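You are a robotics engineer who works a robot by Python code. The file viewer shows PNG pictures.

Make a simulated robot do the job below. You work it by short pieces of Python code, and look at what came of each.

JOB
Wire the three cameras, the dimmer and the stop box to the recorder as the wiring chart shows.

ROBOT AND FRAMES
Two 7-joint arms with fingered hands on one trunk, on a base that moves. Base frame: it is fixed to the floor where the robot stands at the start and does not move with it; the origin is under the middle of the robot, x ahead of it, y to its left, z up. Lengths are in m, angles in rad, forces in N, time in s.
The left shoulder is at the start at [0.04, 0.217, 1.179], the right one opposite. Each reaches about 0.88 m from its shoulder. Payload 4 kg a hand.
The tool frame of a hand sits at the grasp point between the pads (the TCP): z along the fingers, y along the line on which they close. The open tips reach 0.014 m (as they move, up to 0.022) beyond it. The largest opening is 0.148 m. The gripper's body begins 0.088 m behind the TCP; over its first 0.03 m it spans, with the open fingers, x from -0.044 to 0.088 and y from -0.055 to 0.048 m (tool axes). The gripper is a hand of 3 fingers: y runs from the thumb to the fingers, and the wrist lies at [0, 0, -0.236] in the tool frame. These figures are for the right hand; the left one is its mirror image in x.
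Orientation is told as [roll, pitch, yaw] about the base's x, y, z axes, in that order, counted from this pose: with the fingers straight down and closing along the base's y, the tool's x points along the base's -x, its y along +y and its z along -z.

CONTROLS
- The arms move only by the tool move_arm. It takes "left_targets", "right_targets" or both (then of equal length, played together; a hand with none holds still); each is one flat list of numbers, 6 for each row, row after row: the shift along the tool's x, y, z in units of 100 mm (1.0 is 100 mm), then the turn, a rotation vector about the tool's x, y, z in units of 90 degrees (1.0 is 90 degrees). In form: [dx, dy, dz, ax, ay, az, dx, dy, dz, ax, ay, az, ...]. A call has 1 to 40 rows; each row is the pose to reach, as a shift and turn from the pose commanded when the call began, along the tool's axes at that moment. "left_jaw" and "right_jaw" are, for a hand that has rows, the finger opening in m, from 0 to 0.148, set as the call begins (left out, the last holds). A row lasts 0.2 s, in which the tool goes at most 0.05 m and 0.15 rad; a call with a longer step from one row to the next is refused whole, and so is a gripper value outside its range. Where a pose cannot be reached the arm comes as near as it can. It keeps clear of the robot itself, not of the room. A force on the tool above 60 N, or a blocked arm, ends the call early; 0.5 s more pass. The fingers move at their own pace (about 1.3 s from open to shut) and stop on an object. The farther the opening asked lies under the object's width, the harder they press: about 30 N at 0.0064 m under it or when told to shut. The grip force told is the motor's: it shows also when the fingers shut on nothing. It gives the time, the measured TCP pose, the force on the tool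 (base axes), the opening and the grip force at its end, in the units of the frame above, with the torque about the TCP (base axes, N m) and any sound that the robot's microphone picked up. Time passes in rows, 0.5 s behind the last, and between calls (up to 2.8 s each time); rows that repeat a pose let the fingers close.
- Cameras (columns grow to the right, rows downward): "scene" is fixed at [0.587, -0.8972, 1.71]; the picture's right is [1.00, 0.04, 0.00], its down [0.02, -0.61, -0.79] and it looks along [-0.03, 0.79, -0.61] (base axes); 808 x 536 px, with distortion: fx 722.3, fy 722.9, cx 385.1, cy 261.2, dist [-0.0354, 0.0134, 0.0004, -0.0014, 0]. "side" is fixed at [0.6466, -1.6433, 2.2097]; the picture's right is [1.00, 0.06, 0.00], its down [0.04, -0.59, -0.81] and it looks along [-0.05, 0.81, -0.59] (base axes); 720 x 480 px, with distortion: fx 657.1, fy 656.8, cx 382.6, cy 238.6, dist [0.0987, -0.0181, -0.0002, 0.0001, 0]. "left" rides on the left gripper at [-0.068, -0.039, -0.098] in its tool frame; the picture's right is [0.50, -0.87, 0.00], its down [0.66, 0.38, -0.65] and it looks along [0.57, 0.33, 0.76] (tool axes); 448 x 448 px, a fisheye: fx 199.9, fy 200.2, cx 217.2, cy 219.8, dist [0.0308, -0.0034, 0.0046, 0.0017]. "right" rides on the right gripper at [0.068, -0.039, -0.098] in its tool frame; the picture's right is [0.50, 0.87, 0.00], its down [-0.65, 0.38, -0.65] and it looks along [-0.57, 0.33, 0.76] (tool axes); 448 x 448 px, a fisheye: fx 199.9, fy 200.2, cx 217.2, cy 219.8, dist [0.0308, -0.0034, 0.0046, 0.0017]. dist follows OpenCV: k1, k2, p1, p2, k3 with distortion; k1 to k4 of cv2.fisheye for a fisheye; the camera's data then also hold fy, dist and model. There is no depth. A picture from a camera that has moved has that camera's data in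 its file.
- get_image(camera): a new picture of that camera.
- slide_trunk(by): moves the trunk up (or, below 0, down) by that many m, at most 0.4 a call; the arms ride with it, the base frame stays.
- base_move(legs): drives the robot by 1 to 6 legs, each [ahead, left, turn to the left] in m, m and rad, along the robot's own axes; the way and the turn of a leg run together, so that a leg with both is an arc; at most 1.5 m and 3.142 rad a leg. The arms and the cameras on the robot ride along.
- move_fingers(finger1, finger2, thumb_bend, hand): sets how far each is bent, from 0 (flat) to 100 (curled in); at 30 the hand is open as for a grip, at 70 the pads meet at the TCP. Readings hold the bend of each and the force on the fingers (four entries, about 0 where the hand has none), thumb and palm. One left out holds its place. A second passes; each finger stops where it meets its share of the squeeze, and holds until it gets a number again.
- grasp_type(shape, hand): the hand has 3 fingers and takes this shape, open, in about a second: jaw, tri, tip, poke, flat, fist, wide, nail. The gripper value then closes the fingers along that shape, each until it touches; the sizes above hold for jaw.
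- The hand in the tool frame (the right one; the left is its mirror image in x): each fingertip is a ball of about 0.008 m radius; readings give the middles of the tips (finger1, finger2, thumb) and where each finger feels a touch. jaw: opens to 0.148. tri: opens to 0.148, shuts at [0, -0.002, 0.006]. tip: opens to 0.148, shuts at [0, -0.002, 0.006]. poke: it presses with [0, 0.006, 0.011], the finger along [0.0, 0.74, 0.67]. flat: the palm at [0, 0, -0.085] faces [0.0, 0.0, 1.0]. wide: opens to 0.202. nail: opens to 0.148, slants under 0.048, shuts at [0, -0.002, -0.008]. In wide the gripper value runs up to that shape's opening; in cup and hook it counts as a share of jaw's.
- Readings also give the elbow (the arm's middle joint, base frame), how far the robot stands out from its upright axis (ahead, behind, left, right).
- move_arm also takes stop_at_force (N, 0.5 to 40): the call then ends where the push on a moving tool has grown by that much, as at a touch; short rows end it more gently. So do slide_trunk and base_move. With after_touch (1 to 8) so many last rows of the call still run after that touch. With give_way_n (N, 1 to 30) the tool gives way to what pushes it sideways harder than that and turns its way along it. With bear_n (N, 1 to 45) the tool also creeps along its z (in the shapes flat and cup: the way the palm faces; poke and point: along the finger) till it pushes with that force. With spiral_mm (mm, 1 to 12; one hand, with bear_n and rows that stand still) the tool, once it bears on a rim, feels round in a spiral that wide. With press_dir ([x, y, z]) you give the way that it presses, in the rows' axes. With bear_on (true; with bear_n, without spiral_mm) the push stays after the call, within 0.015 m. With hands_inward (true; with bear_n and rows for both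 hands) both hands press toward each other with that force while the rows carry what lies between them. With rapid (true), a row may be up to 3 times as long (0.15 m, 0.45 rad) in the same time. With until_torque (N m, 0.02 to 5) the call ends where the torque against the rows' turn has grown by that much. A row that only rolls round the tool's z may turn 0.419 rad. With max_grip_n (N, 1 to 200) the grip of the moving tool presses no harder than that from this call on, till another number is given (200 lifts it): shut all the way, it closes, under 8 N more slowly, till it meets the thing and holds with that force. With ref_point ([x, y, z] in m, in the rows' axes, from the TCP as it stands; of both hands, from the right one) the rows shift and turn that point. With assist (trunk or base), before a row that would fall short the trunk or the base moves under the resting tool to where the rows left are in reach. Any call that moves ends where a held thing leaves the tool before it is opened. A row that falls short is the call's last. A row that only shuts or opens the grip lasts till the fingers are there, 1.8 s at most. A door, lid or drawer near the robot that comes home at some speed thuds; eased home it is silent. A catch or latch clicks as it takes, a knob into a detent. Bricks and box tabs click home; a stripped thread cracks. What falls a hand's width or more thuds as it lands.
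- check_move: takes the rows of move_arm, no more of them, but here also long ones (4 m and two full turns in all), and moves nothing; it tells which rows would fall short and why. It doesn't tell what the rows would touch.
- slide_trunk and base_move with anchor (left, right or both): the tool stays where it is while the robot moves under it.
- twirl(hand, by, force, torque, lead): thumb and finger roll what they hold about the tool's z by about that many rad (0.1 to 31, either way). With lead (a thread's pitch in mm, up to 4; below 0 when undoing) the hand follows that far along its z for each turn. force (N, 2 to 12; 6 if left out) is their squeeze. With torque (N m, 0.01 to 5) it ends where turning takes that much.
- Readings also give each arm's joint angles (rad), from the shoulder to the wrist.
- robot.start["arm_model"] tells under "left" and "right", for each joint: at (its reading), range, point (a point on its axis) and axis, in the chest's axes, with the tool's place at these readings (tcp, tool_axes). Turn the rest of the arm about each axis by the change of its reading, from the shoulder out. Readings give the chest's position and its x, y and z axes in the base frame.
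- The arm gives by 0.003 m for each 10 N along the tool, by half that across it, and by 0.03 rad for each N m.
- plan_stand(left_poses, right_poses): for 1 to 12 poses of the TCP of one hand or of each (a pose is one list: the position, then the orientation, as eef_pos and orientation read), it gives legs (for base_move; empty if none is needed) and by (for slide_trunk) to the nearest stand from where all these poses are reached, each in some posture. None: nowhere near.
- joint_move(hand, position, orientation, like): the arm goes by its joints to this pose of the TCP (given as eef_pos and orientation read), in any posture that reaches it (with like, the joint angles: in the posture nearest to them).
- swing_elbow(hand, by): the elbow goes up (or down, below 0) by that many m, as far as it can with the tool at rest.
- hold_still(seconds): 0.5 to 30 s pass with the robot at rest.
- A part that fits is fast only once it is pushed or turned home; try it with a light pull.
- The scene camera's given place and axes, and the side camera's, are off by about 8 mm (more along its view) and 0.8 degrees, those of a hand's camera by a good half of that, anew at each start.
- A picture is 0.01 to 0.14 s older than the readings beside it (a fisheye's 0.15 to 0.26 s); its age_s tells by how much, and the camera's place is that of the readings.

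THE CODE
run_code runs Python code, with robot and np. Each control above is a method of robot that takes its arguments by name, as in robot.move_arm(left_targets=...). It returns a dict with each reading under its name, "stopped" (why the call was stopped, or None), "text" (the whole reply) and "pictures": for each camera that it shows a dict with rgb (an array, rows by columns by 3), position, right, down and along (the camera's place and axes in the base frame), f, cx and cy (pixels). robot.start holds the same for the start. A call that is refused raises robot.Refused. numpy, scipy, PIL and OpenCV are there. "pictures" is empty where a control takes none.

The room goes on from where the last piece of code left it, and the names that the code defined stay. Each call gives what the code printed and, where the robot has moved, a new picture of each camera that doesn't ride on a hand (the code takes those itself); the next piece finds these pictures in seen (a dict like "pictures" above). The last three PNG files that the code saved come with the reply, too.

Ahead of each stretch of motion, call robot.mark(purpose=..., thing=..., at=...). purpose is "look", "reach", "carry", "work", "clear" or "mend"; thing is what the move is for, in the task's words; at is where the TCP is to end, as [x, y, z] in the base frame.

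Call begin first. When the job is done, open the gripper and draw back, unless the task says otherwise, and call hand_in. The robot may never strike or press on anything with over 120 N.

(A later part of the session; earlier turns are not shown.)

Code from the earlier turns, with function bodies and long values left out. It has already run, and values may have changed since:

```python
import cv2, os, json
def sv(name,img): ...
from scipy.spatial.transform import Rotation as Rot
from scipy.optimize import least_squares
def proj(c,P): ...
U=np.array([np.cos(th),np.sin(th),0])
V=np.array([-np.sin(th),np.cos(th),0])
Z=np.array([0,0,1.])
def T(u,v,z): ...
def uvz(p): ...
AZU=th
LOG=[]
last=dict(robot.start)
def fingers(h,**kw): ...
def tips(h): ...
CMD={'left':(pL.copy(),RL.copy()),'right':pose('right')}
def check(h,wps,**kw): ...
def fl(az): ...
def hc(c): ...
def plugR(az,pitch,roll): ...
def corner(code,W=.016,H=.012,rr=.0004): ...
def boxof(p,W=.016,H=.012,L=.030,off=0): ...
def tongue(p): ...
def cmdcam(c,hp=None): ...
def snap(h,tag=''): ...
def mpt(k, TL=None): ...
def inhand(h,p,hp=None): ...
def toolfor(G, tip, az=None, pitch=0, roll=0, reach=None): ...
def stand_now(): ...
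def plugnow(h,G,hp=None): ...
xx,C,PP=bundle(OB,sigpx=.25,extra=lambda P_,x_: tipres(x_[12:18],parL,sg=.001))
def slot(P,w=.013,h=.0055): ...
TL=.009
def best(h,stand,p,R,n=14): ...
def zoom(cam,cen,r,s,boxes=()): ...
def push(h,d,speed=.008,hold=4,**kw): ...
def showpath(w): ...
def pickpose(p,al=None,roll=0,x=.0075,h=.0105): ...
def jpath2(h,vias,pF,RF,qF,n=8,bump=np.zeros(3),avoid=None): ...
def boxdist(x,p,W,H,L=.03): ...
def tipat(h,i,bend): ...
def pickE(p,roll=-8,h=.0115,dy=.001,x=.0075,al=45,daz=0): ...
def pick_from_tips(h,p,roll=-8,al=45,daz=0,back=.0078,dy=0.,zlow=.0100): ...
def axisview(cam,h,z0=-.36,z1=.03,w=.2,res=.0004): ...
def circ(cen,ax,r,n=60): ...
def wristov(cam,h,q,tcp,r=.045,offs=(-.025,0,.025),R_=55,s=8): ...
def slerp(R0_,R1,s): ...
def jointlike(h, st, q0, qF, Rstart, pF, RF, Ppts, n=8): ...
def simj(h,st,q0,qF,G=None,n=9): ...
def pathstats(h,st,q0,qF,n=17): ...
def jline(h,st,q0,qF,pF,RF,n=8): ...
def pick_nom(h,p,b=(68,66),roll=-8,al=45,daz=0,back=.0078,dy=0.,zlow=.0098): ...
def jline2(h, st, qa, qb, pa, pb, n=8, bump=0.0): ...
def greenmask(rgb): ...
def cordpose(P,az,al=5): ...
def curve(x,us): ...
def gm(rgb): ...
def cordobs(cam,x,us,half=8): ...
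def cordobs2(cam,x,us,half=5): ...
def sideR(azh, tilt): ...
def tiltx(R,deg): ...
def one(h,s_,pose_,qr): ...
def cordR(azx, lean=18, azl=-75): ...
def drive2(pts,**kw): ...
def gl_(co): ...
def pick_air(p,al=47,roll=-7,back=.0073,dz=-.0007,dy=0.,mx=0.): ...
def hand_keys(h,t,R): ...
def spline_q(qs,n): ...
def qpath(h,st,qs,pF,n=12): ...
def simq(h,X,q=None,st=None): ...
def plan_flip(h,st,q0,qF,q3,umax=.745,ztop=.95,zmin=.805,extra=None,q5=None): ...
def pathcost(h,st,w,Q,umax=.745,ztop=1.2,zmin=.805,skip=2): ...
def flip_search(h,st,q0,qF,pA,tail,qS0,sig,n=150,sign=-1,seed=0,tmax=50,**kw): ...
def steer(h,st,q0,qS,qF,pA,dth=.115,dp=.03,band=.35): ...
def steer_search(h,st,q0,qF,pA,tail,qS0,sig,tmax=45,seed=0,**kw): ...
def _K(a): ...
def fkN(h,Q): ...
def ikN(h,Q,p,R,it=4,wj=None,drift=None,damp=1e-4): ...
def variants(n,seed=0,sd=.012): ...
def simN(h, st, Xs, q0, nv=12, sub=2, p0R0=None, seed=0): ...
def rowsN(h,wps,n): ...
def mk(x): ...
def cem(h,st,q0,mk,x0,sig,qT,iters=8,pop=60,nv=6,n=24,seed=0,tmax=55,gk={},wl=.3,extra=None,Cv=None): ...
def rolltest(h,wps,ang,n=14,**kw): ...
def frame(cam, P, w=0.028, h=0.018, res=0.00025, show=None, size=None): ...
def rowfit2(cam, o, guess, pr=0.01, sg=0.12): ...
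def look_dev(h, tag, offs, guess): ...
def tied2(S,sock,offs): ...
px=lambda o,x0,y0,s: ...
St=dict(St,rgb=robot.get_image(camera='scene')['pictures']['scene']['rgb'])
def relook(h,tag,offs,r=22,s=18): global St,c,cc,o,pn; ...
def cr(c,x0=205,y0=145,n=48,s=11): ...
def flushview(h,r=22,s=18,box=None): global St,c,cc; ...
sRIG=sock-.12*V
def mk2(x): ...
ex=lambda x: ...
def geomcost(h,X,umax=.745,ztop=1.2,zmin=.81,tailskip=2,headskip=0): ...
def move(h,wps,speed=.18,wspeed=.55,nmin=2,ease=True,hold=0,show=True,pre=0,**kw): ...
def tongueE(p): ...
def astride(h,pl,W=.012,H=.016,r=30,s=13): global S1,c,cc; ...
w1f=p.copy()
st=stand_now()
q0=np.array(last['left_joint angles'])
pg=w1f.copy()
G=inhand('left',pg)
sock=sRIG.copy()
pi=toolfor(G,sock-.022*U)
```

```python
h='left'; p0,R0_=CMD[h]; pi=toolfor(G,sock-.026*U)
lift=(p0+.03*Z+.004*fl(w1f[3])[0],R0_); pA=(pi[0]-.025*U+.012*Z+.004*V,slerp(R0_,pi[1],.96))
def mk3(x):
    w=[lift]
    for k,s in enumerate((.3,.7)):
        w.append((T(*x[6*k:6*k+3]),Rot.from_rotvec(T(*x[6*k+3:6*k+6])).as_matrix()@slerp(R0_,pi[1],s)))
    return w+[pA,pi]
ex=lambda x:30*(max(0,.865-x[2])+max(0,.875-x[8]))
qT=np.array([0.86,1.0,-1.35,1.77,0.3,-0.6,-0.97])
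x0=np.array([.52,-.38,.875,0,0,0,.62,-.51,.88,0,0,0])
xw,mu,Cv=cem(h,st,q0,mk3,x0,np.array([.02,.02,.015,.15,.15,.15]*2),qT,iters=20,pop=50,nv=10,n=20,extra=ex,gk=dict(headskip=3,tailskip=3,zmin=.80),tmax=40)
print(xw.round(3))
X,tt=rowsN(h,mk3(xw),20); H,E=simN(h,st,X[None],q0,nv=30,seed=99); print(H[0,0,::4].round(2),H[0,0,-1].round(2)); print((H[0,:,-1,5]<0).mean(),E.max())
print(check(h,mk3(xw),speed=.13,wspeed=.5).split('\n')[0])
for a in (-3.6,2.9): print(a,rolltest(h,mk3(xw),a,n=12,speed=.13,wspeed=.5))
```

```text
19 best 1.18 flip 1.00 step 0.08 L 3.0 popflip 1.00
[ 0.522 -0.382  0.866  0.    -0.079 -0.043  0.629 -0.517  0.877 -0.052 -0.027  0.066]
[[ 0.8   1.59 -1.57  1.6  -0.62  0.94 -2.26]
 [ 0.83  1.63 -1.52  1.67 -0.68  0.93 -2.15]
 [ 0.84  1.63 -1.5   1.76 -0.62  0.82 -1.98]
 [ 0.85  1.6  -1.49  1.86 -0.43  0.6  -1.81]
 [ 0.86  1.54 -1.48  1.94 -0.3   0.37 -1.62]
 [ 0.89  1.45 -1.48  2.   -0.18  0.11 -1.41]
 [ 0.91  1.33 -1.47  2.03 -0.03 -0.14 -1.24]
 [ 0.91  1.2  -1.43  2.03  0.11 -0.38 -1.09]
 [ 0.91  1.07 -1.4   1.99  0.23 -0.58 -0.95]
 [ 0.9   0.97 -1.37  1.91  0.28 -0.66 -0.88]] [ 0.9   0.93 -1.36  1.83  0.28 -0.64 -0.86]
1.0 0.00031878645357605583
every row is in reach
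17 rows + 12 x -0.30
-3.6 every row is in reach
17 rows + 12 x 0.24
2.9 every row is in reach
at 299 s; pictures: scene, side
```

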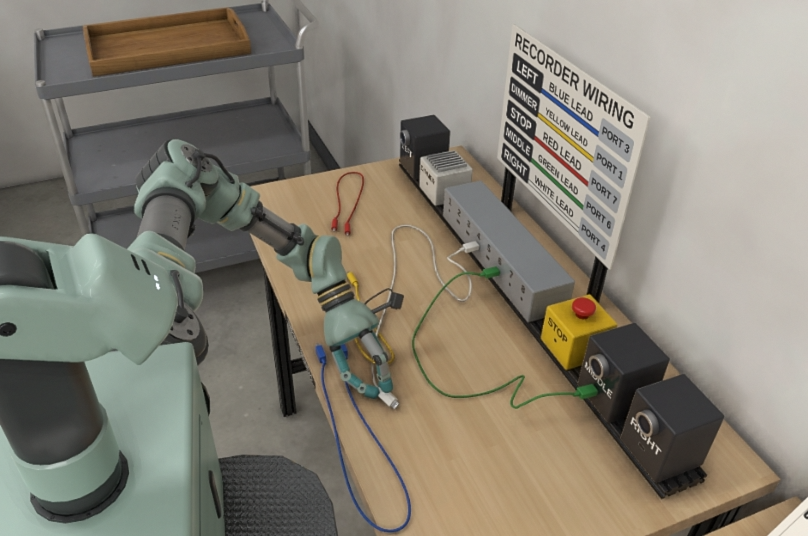

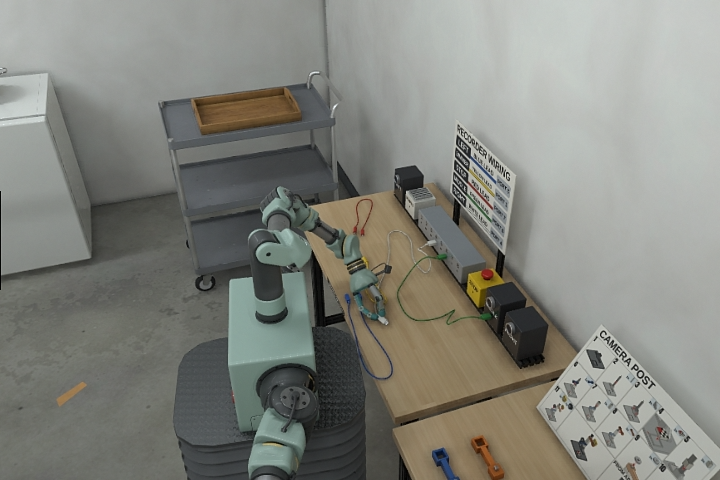

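```python
robot.mark(purpose='carry',thing='white plug to the RIGHT camera socket',at=[float(a) for a in pi[0]])
r=move('left',mk3(xw),speed=.11,wspeed=.45,hold=3); tips('left'); print(last['left_fingertips'])
```

```text
t 304.0 left uvz [ 0.7024 -0.5751  0.8436] F [ 0.1 -0.4  0.5] w 0.0162 gf 6.5 q [ 0.78  0.92 -1.21  1.83  0.35 -0.64 -1.01]
  rows 23 err mm [-0.5  1.   3.6] rot [ 0.002 -0.     0.001]
bend [69.0, 69.0, 61.0] rho [0.01   0.0093 0.0242] z [0.0061 0.0056 0.0055] ff [5.8, 6.6, 0.1, 0.1, 0.1, 0.0] w 0.0162 gf 6.5 {'left_touch': [[-0.004, 0.0053, 0.0068], [0.0028, 0.0045, 0.0074], None]}
[[-0.0086, 0.0051, 0.0061], [0.0079, 0.005, 0.0056], [-0.0002, -0.0242, 0.0055]]
at 304 s; pictures: scene, side
```

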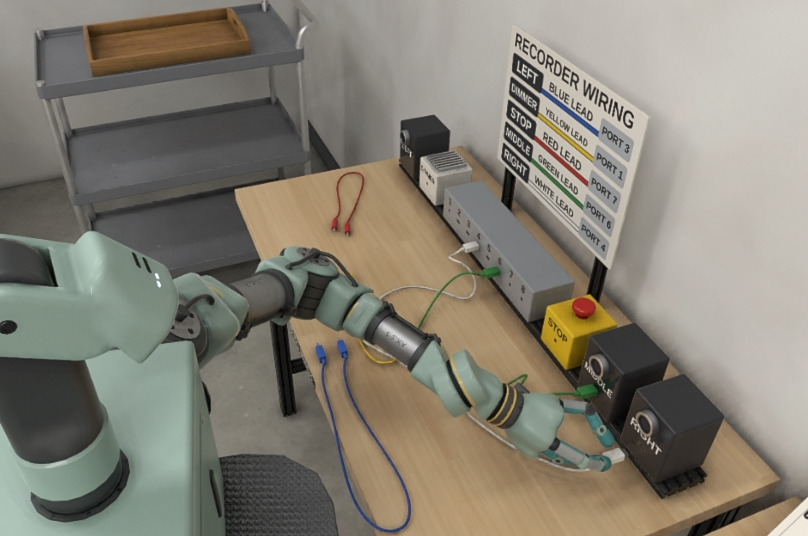

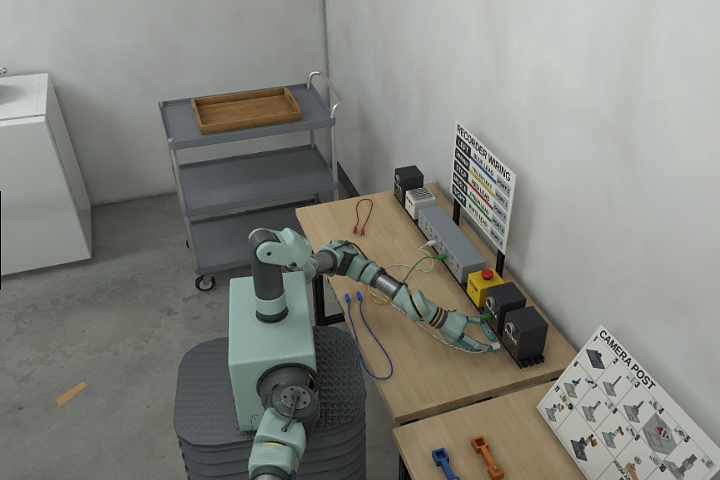

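```python
c=snap('left','rigA'); cc=cmdcam(c); S1=dict(C['S'],rgb=robot.get_image(camera='scene')['pictures']['scene']['rgb']); St=dict(St,rgb=S1['rgb'])
pn=plugnow('left',G); bx=[boxof(pn),tongue(pn),slot(sock)]; cen=pn[:3]+.016*U
gam=lambda im:(255*(im/255.)**.7).astype(np.uint8)
sv('a.png',gam(np.vstack([np.hstack([zoom(cc,cen,39,10,bx),zoom(cc,cen,39,10)]),np.hstack([zoom(St,cen,30,13,bx),zoom(St,cen,30,13)])])))
sv('b.png',cv2.resize(c['rgb'],(900,900),interpolation=cv2.INTER_CUBIC))
```

```text
crop origin 196 133 scale 10 size 780 
crop origin 196 133 scale 10 size 780 
crop origin 593 423 scale 13 size 780 
crop origin 593 423 scale 13 size 780
at 304 s; pictures: a.png, b.png
```

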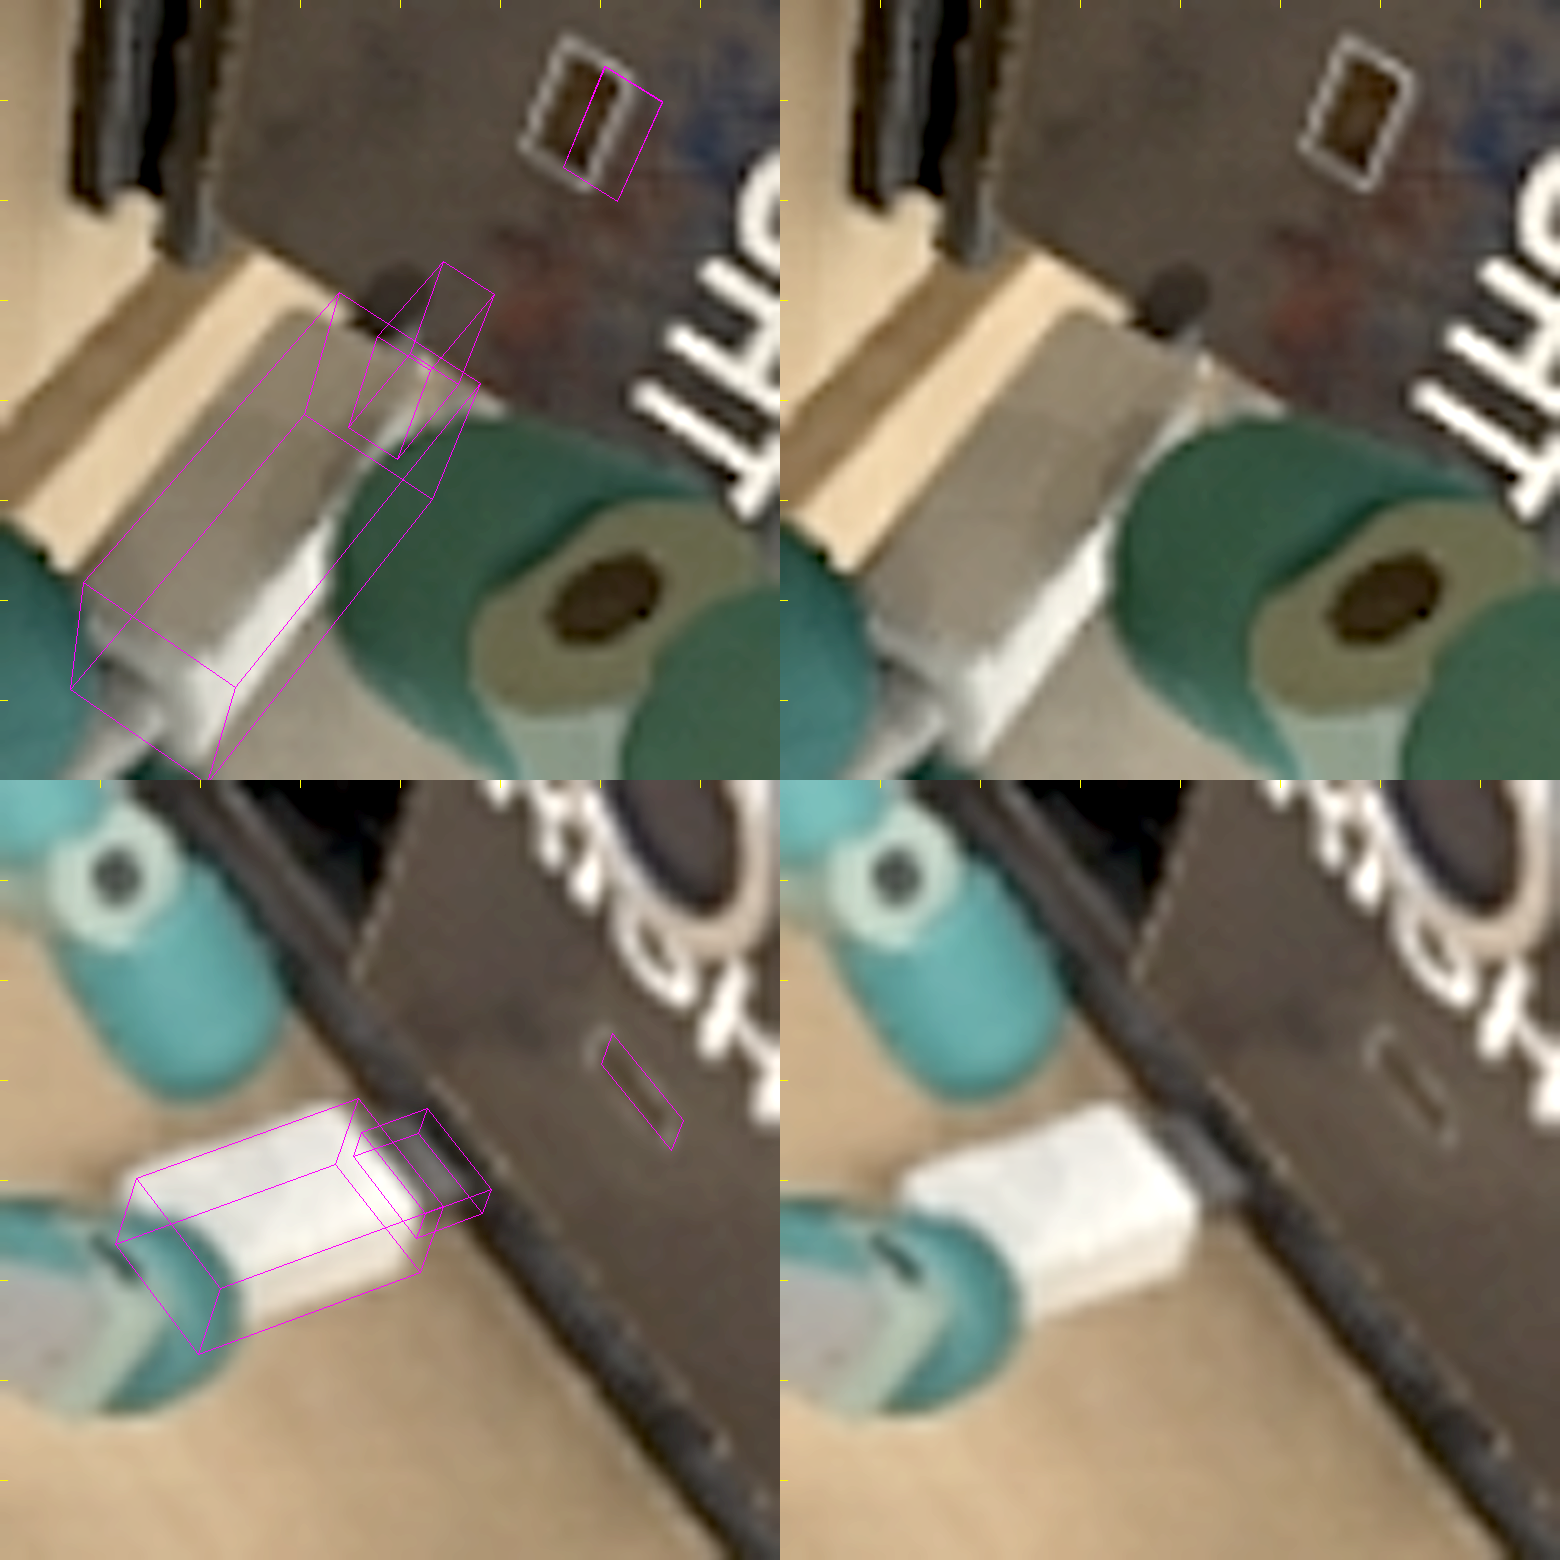

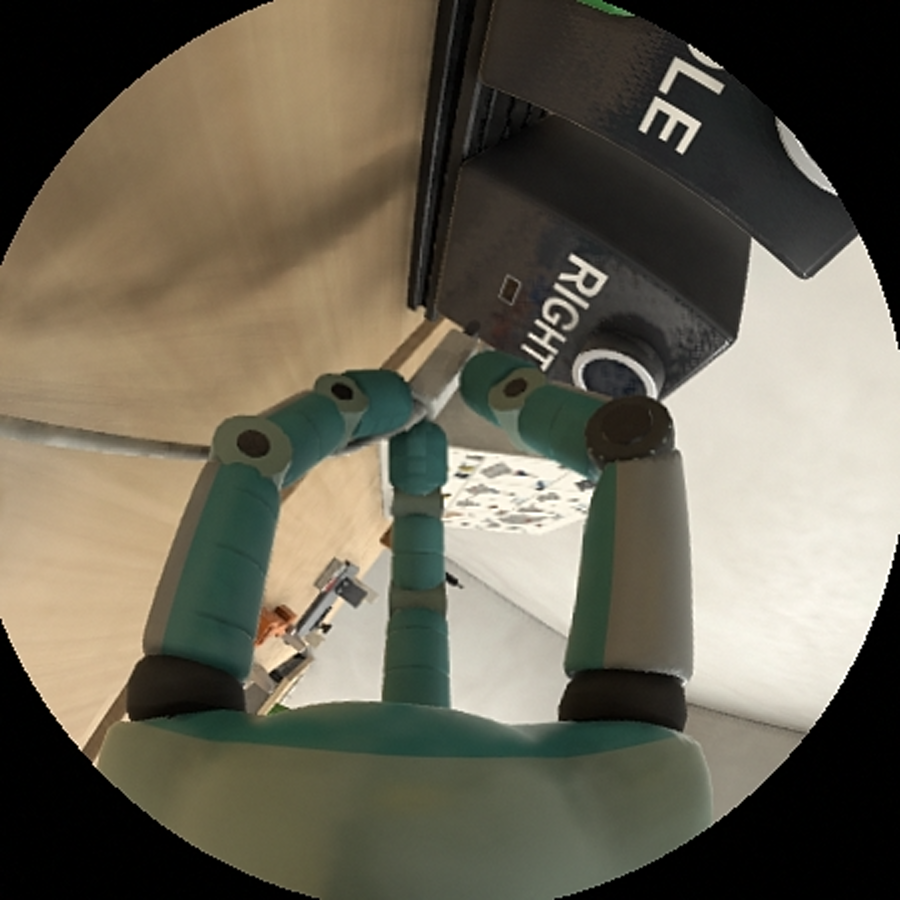

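```python
fr=frame(cc,sock-.004*Z); print(fr[0],uvz(fr[1]),fr[2]); uvh=fr[0]
fs=frame(St,sock,size=(14.5,7,12.5,5)); print(fs[0],uvz(fs[1]),fs[2]); uvs=fs[0]
sv('a.png',gam(np.hstack([zoom(cc,pn[:3]+.003*U,28,15),zoom(St,pn[:3]+.005*U,20,21)])))
```

```text
[253.2299 144.0505] [ 0.779  -0.5811  0.832 ] [ 0.13 -0.65 -0.62  0.47 14.65  7.04 12.85  5.4 ]
[641.1393 446.1989] [ 0.779  -0.5795  0.8343] [-1.42  1.03  1.01  1.71 15.5   8.   12.5   5.  ]
crop origin 197 155 scale 15 size 840 
crop origin 597 436 scale 21 size 840
at 304 s; pictures: a.png
```

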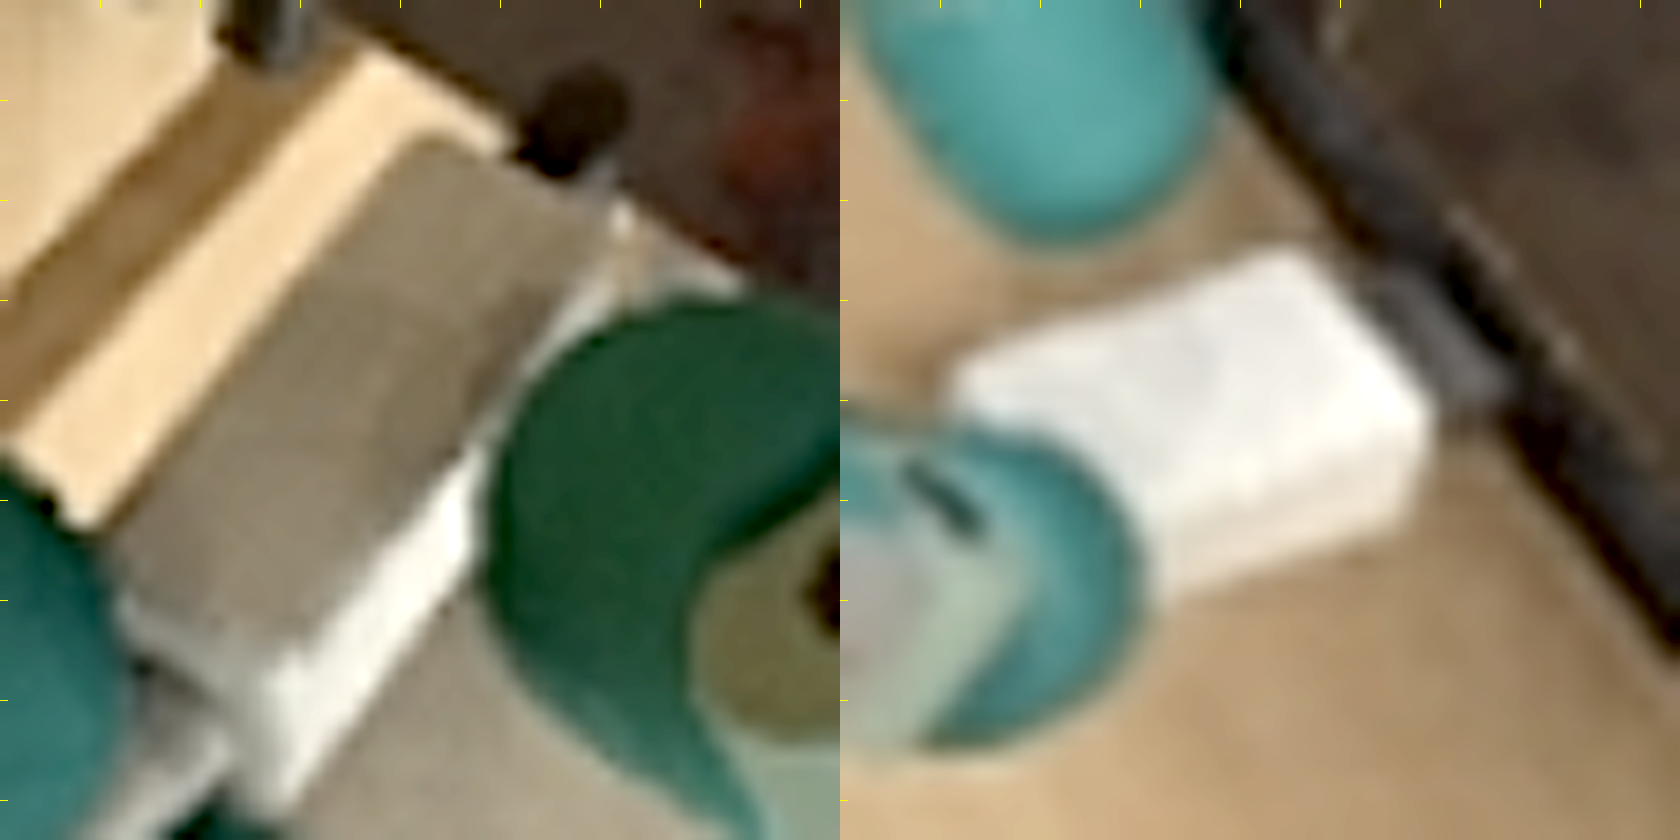

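```python
def fit4(h,obs,socks,x0,s0,tc=None,rr=.0006,mp=None,sgt=.0007,sprior=(.002,.003,.003),pprior=(.15,.15,.15)):
    # obs: [(cam,{corner:px},sigma)], socks: socket pixel in each; later cameras may be shifted
    n=len(obs)-1; pt,Rt=CMD[h]; mp=mp or (lambda k:mpt(k) if k[0]=='T' else corner(k,rr=rr))
    def f(p):
        R=plugR(*p[3:6]); r=[]
        for i,(cam,o,sg) in enumerate(obs):
            d=p[6+3*i:9+3*i] if i else 0
            r.append(((proj(cam,[p[:3]+d+R@mp(k) for k in o])-np.array(list(o.values())))/sg).ravel())
            if socks[i] is not None: r.append((proj(cam,p[6:9]+d)[0]-socks[i])/(.2 if i==0 else .3))
        r.append(p[9:]/.004); r.append((p[:6]-x0)/np.r_[[.005]*3,pprior]); r.append(uvz(p[6:9]-s0)*0+np.array([(p[6:9]-s0)@a for a in(U,V,Z)])/sprior)
        if tc is not None:
            e=((pt+Rt@np.mean(tc,0))-p[:3])@R; ax=R.T@Rt[:,0]; a1=np.array([0,ax[1],ax[2]]); a1/=np.linalg.norm(a1); r.append([e@a1/sgt,e@np.cross([1,0,0],a1)/(2*sgt)])
        return np.concatenate(r)
    so=least_squares(f,np.r_[x0,s0,np.zeros(3*n)],x_scale=[.001]*3+[.05]*3+[.001]*(3+3*n)); p=so.x; Cv=np.linalg.inv(so.jac.T@so.jac)
    R=plugR(*p[3:6]); L=mp('tip') if mp is not None and 'round' in getattr(mp,'__name__','') else np.array([.015+TL,0,0])
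    g=lambda p:np.array([(p[:3]+plugR(*p[3:6])@L-p[6:9])@a for a in(U,V,Z)]); Jg=np.array([(g(p+1e-6*e)-g(p))/1e-6 for e in np.eye(len(p))]).T
    print('tip-sock',(g(p)*1000).round(1),'sd',(np.sqrt(np.diag(Jg@Cv@Jg.T))*1000).round(2),'az %.1f pitch %.1f roll %.1f'%tuple(np.degrees(p[3:6]-[AZU,0,0])),'sd',np.degrees(np.sqrt(np.diag(Cv))[3:6]).round(1),'rms %.2f'%np.sqrt(np.mean(so.fun**2)))
    print('sock',uvz(p[6:9]),'shift',(p[9:]*1000).round(1),'pinch',None if tc is None else (((pt+Rt@np.mean(tc,0))-p[:3])@R*1000).round(1))
    return p[:6],p[6:9],[dict(o[0],position=o[0]['position']-(p[6+3*i:9+3*i] if i else 0)) for i,o in enumerate(obs)]
oh=px({'fLb':(425,132),'fLt':(625,240),'rLt':(272,680),'rRt':(285,810),'rLb':(78,570),'TLb':(580,66),'TLt':(630,100)},197,155,15)
os_=px({'fLt':(455,250),'fRt':(593,412),'fRb':(560,526),'rLt':(112,370),'TLt':(585,272),'TRt':(675,380)},597,436,21)
tc=np.mean([np.array(l['left_touch'][:2]) for l in LOG[-2:]],0)
p,s_,cams=fit4('left',[(cc,oh,.35),(St,os_,.35)],[uvh,uvs],pn,sock-.003*Z,tc)
bx=[boxof(p),tongue(p),slot(s_)]
sv('a.png',gam(np.hstack([zoom(cams[0],pn[:3]+.003*U,28,15,bx),zoom(cams[1],pn[:3]+.005*U,20,21,bx)])))
```

```text
tip-sock [-27.6  -0.7   0.5] sd [0.37 0.38 0.25] az 0.3 pitch -2.3 roll -5.3 sd [0.5 0.3 1. ] rms 1.10
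sock [ 0.7805 -0.5826  0.8316] shift [-2.9  1.9  3. ] pinch [-24.1   1.4  -0.1]
crop origin 197 155 scale 15 size 840 
crop origin 595 433 scale 21 size 840
at 304 s; pictures: a.png
```

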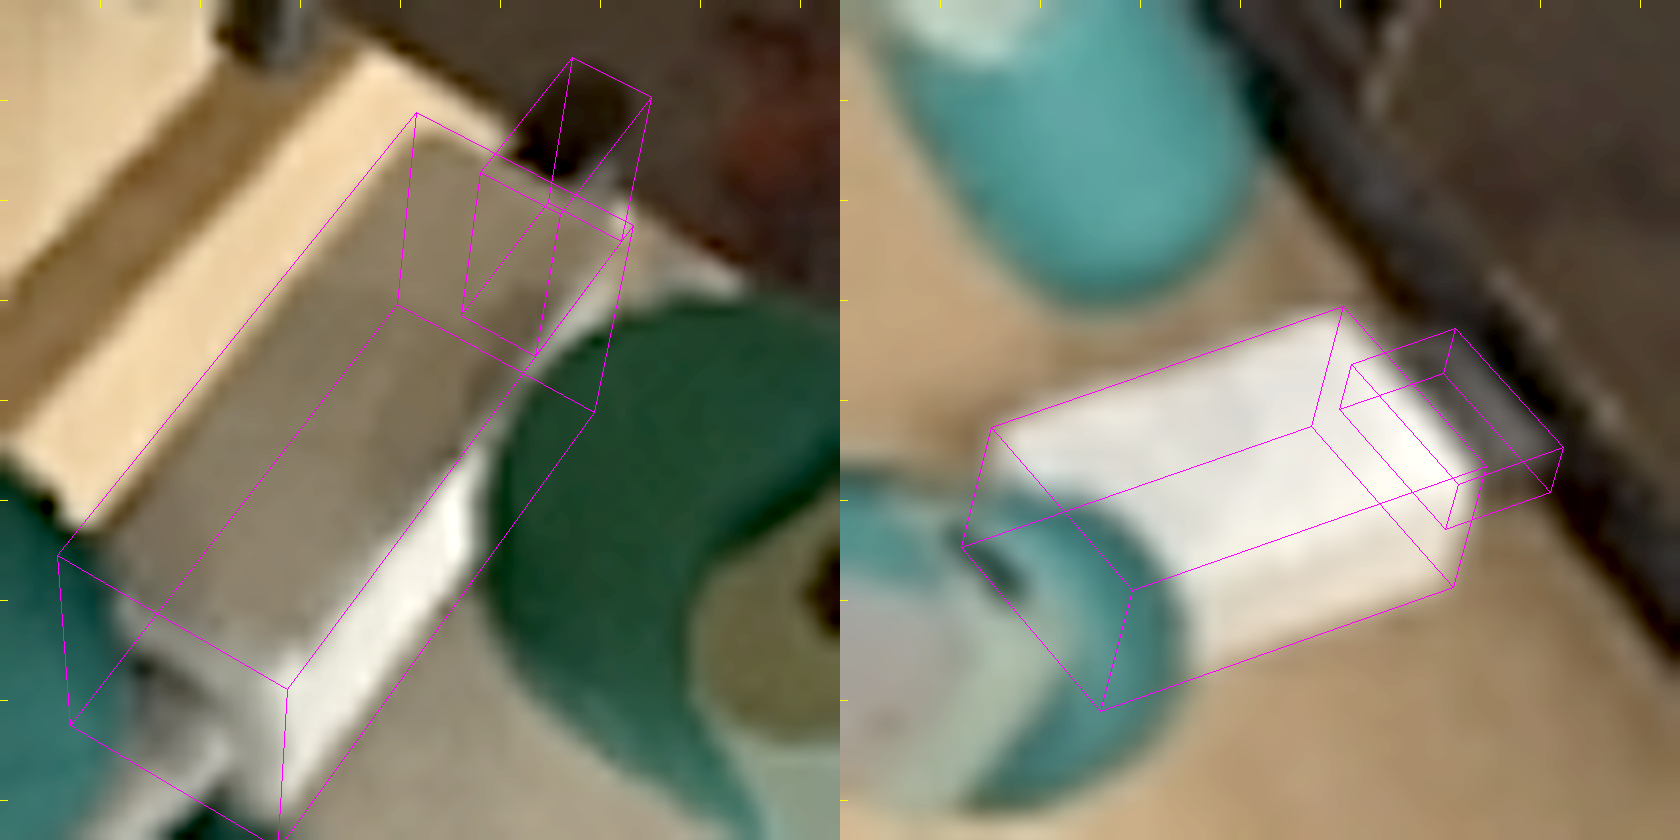

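```python
G=inhand('left',p); sock=s_; St=cams[1]
p2=toolfor(G,sock-.004*U); print('cam',uvz(p2[0]+p2[1]@[-.068,-.039,-.098]))
r=move('left',[toolfor(G,sock-.013*U),p2],speed=.025,wspeed=.15,hold=3); tips('left')
```

```text
cam [ 0.6796 -0.462   0.8637]
t 306.3 left uvz [ 0.7258 -0.5759  0.8415] F [-0.  -0.9 -0.5] w 0.0162 gf 5.9 q [ 0.85  0.88 -1.25  1.76  0.37 -0.67 -1.08]
  rows 9 err mm [-0.5 -0.2  3.4] rot [-0.003 -0.001  0.006]
bend [69.0, 69.0, 61.0] rho [0.01   0.0093 0.0242] z [0.0061 0.0056 0.0055] ff [5.8, 6.6, 0.0, 0.0, 0.1, 0.1] w 0.0162 gf 5.9 {'left_touch': [[-0.0028, 0.0053, 0.0069], [0.0026, 0.0051, 0.0069], None]}
at 306 s; pictures: scene, side
```

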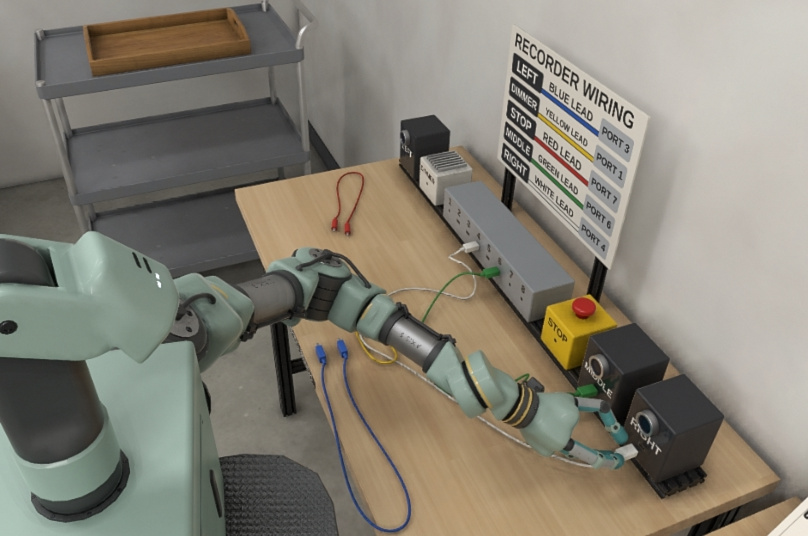

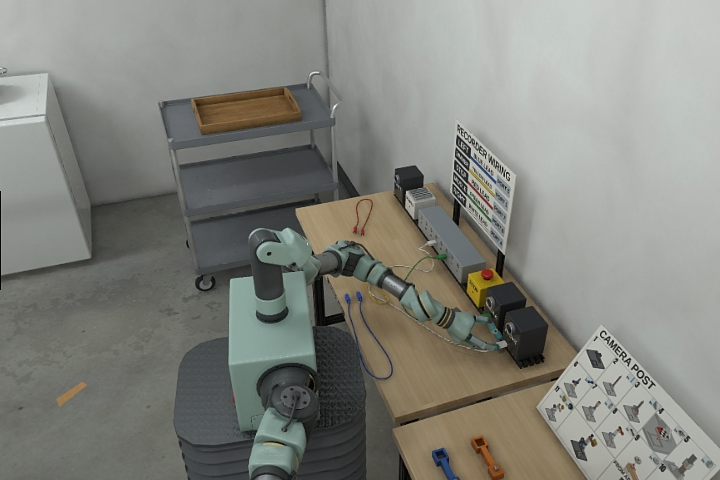

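```python
relook('left','rigB',{0:'f'},r=22,s=18)
```

```text
0 [242.88 167.27] [-0.   -4.35  4.28] [ 4.35 -4.28  3.41  6.65  6.52  7.12  6.21  4.28]
crop origin 209 149 scale 18 size 792 
crop origin 209 149 scale 18 size 792 
crop origin 612 427 scale 18 size 792 
crop origin 612 427 scale 18 size 792 
tip-sock (commanded) [-4. -0.  0.]
at 306 s; pictures: a.png
```

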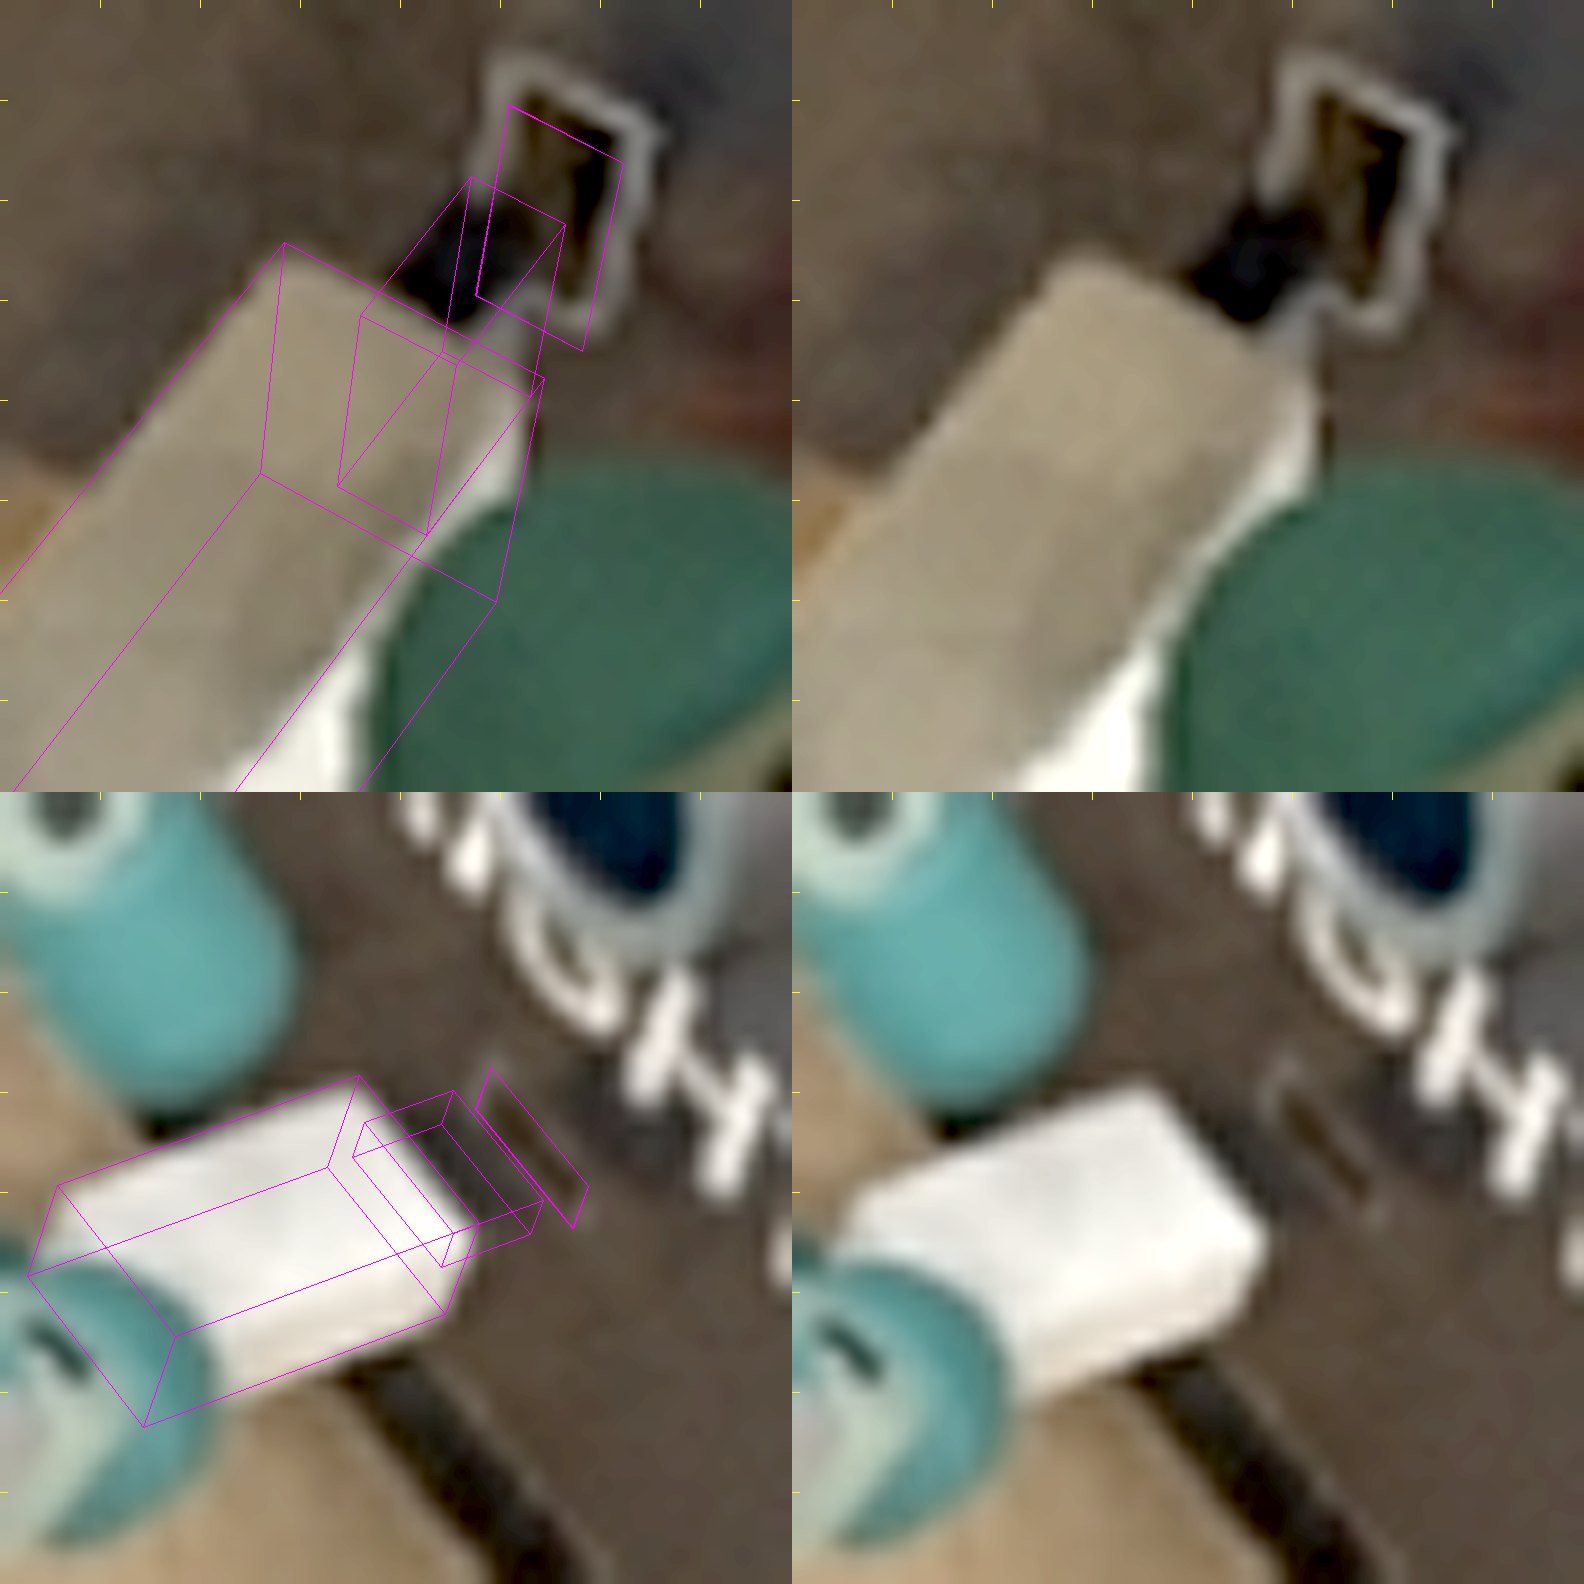

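```python
sock=sock+T(.0007,.0012,-.0005)
robot.mark(purpose='work',thing='press the white plug into the RIGHT camera socket',at=[float(a) for a in toolfor(G,sock+.009*U)[0]])
r=move('left',[toolfor(G,sock-.002*U),toolfor(G,sock+.0035*U)],speed=.006,ease=False,hold=3); tips('left'); print(last['left_fingertips'])
```

```text
t 308.7 left uvz [ 0.7325 -0.575   0.8415] F [-3.1  0.1 -0.1] w 0.0171 gf 6.5 q [ 0.87  0.87 -1.26  1.73  0.38 -0.65 -1.1 ]
  rows 11 err mm [-2.  -0.5  3.9] rot [-0.003 -0.001  0.005]
bend [68.0, 69.0, 61.0] rho [0.0108 0.0102 0.0242] z [0.0056 0.0063 0.0055] ff [6.3, 7.2, 0.1, 0.0, 0.1, 0.0] w 0.0171 gf 6.5 {'left_touch': [[-0.003, 0.0057, 0.0071], [0.004, 0.0059, 0.007], None]}
[[-0.0092, 0.0057, 0.0056], [0.0078, 0.0065, 0.0063], [-0.0002, -0.0242, 0.0055]]
at 309 s; pictures: scene, side
```

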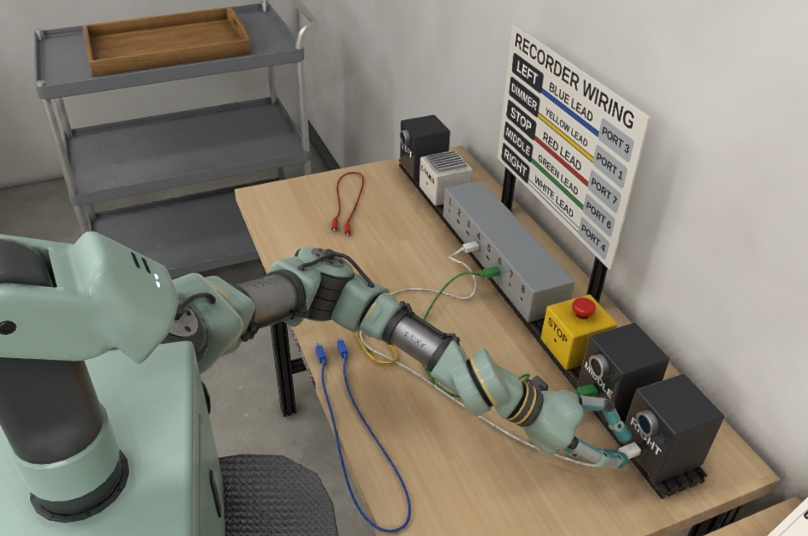

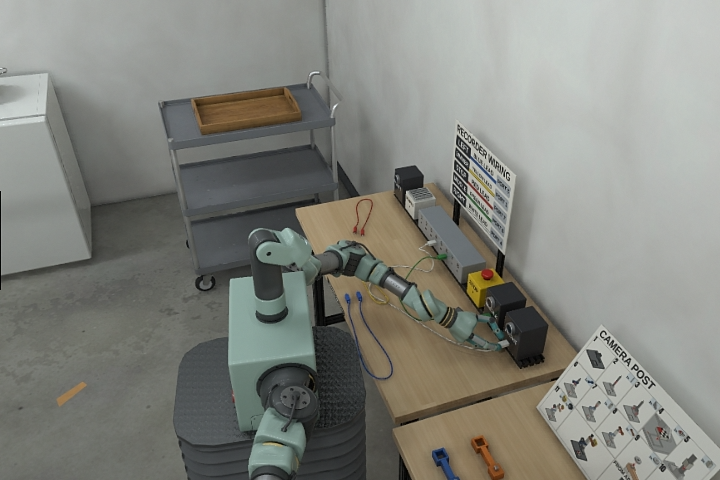

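```python
relook('left','rigC',{},r=22,s=18)
```

```text
crop origin 209 149 scale 18 size 792 
crop origin 209 149 scale 18 size 792 
crop origin 616 425 scale 18 size 792 
crop origin 616 425 scale 18 size 792 
tip-sock (commanded) [3.5 0.  0. ]
at 309 s; pictures: a.png
```

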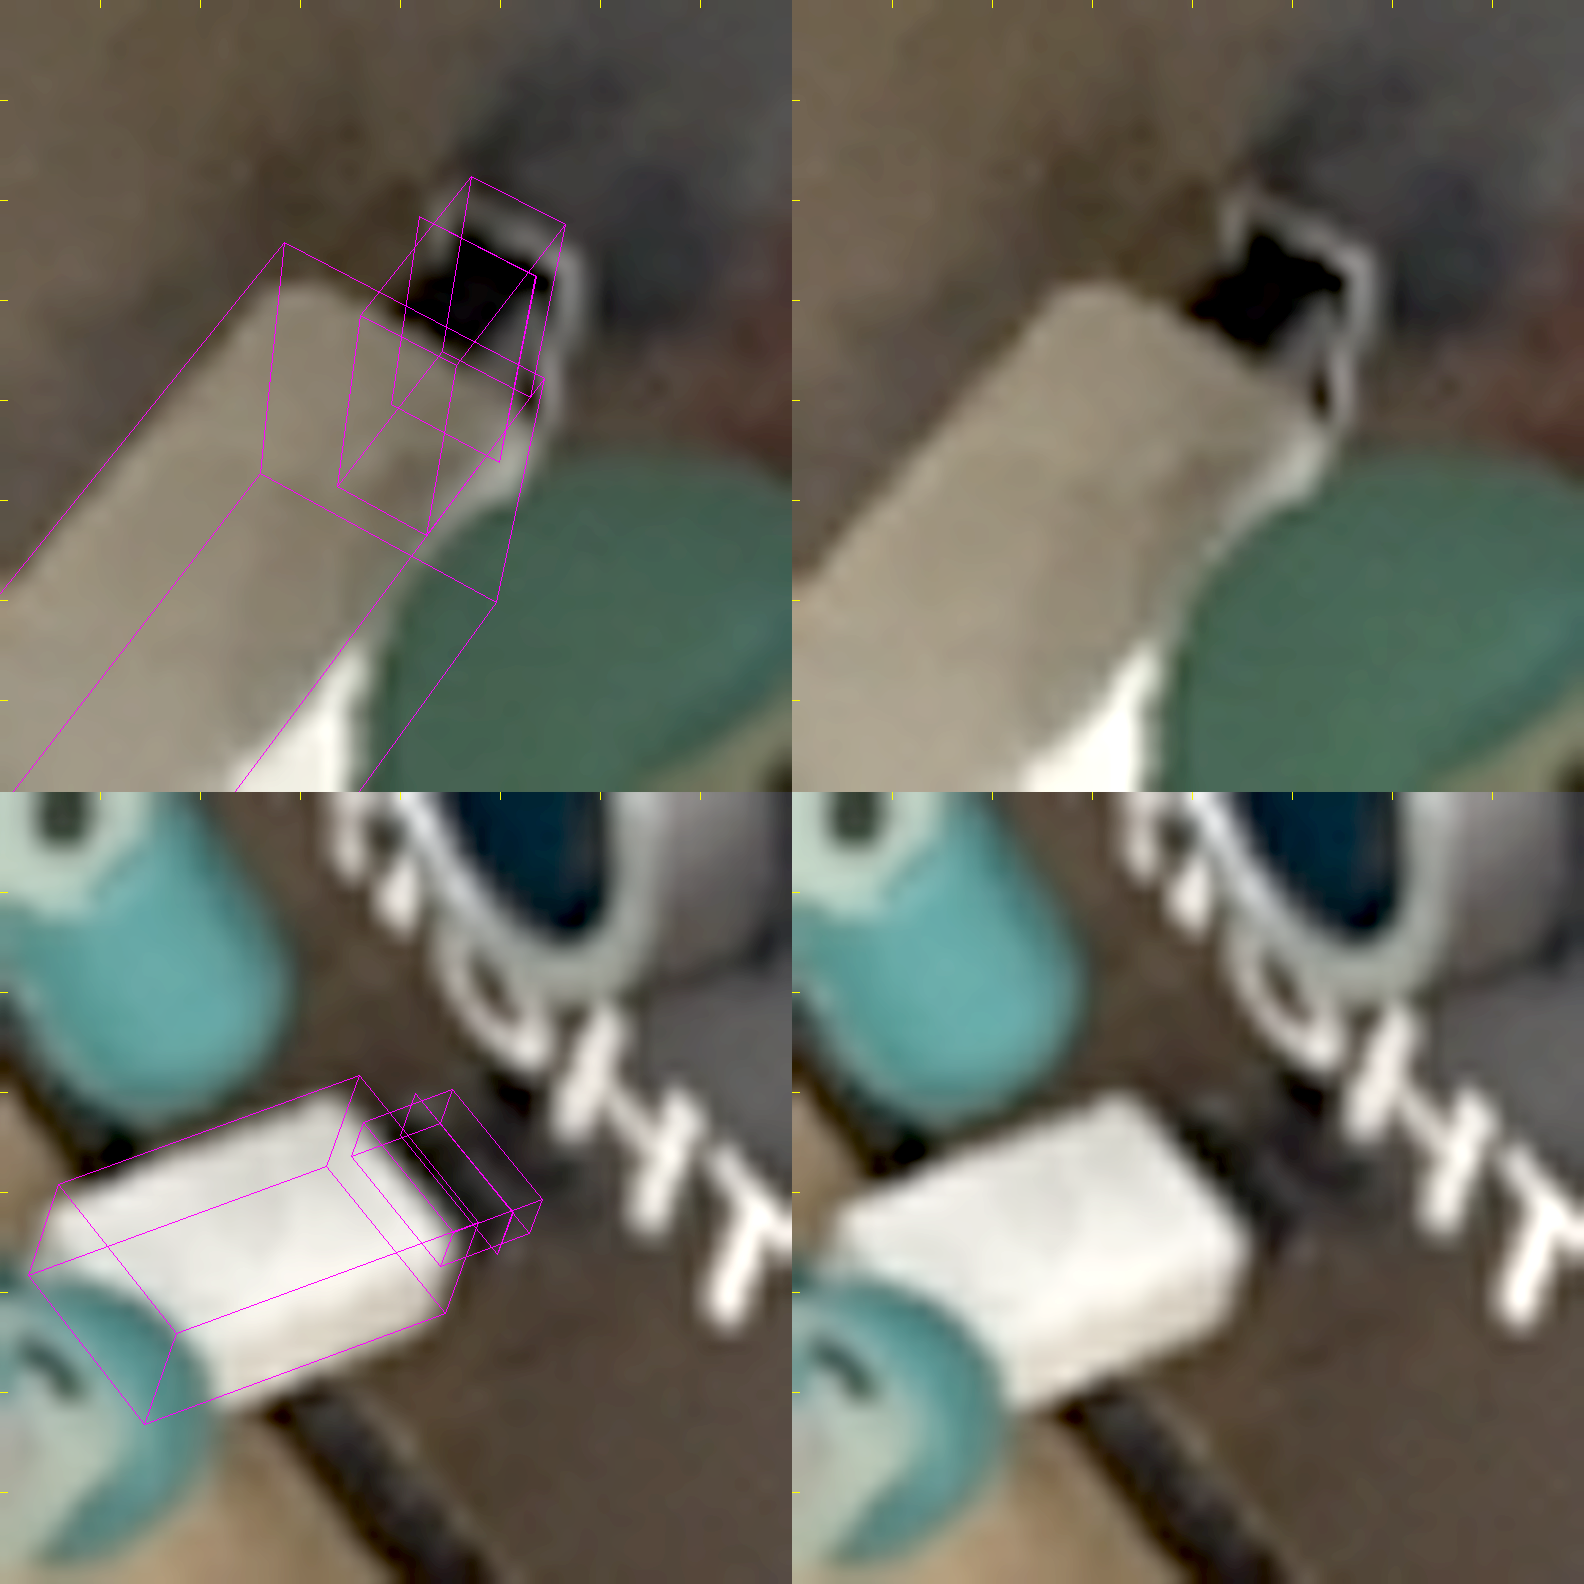

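```python
print(uvz(-CMD['left'][1][:,1]))
r=push('left',(8,1.9,1.7))
```

```text
[0.6507 0.4776 0.5903]
t 310.7 left uvz [ 0.737  -0.5749  0.8389] F [-8.4  0.6 -0.8] w 0.0181 gf 6.6 q [ 0.88  0.86 -1.28  1.7   0.4  -0.63 -1.11]
  rows 10 err mm [-5.4 -2.3 -0.4] rot [-0.003  0.007  0.002]
bend [67.0, 69.0, 61.0] rho [0.0134 0.011  0.0242] z [0.0072 0.0048 0.0055] ff [7.6, 5.7, 0.0, 0.0, 0.0, 0.0] w 0.0181 gf 6.6 {'left_touch': [[-0.0072, 0.0054, 0.0087], [0.0029, 0.0062, 0.0065], None]}
torque [-0.009  0.08   0.   ] [[-0.0118, 0.0063, 0.0072], [0.0067, 0.0087, 0.0048], [-0.0002, -0.0242, 0.0055]]
at 311 s; pictures: scene, side
```

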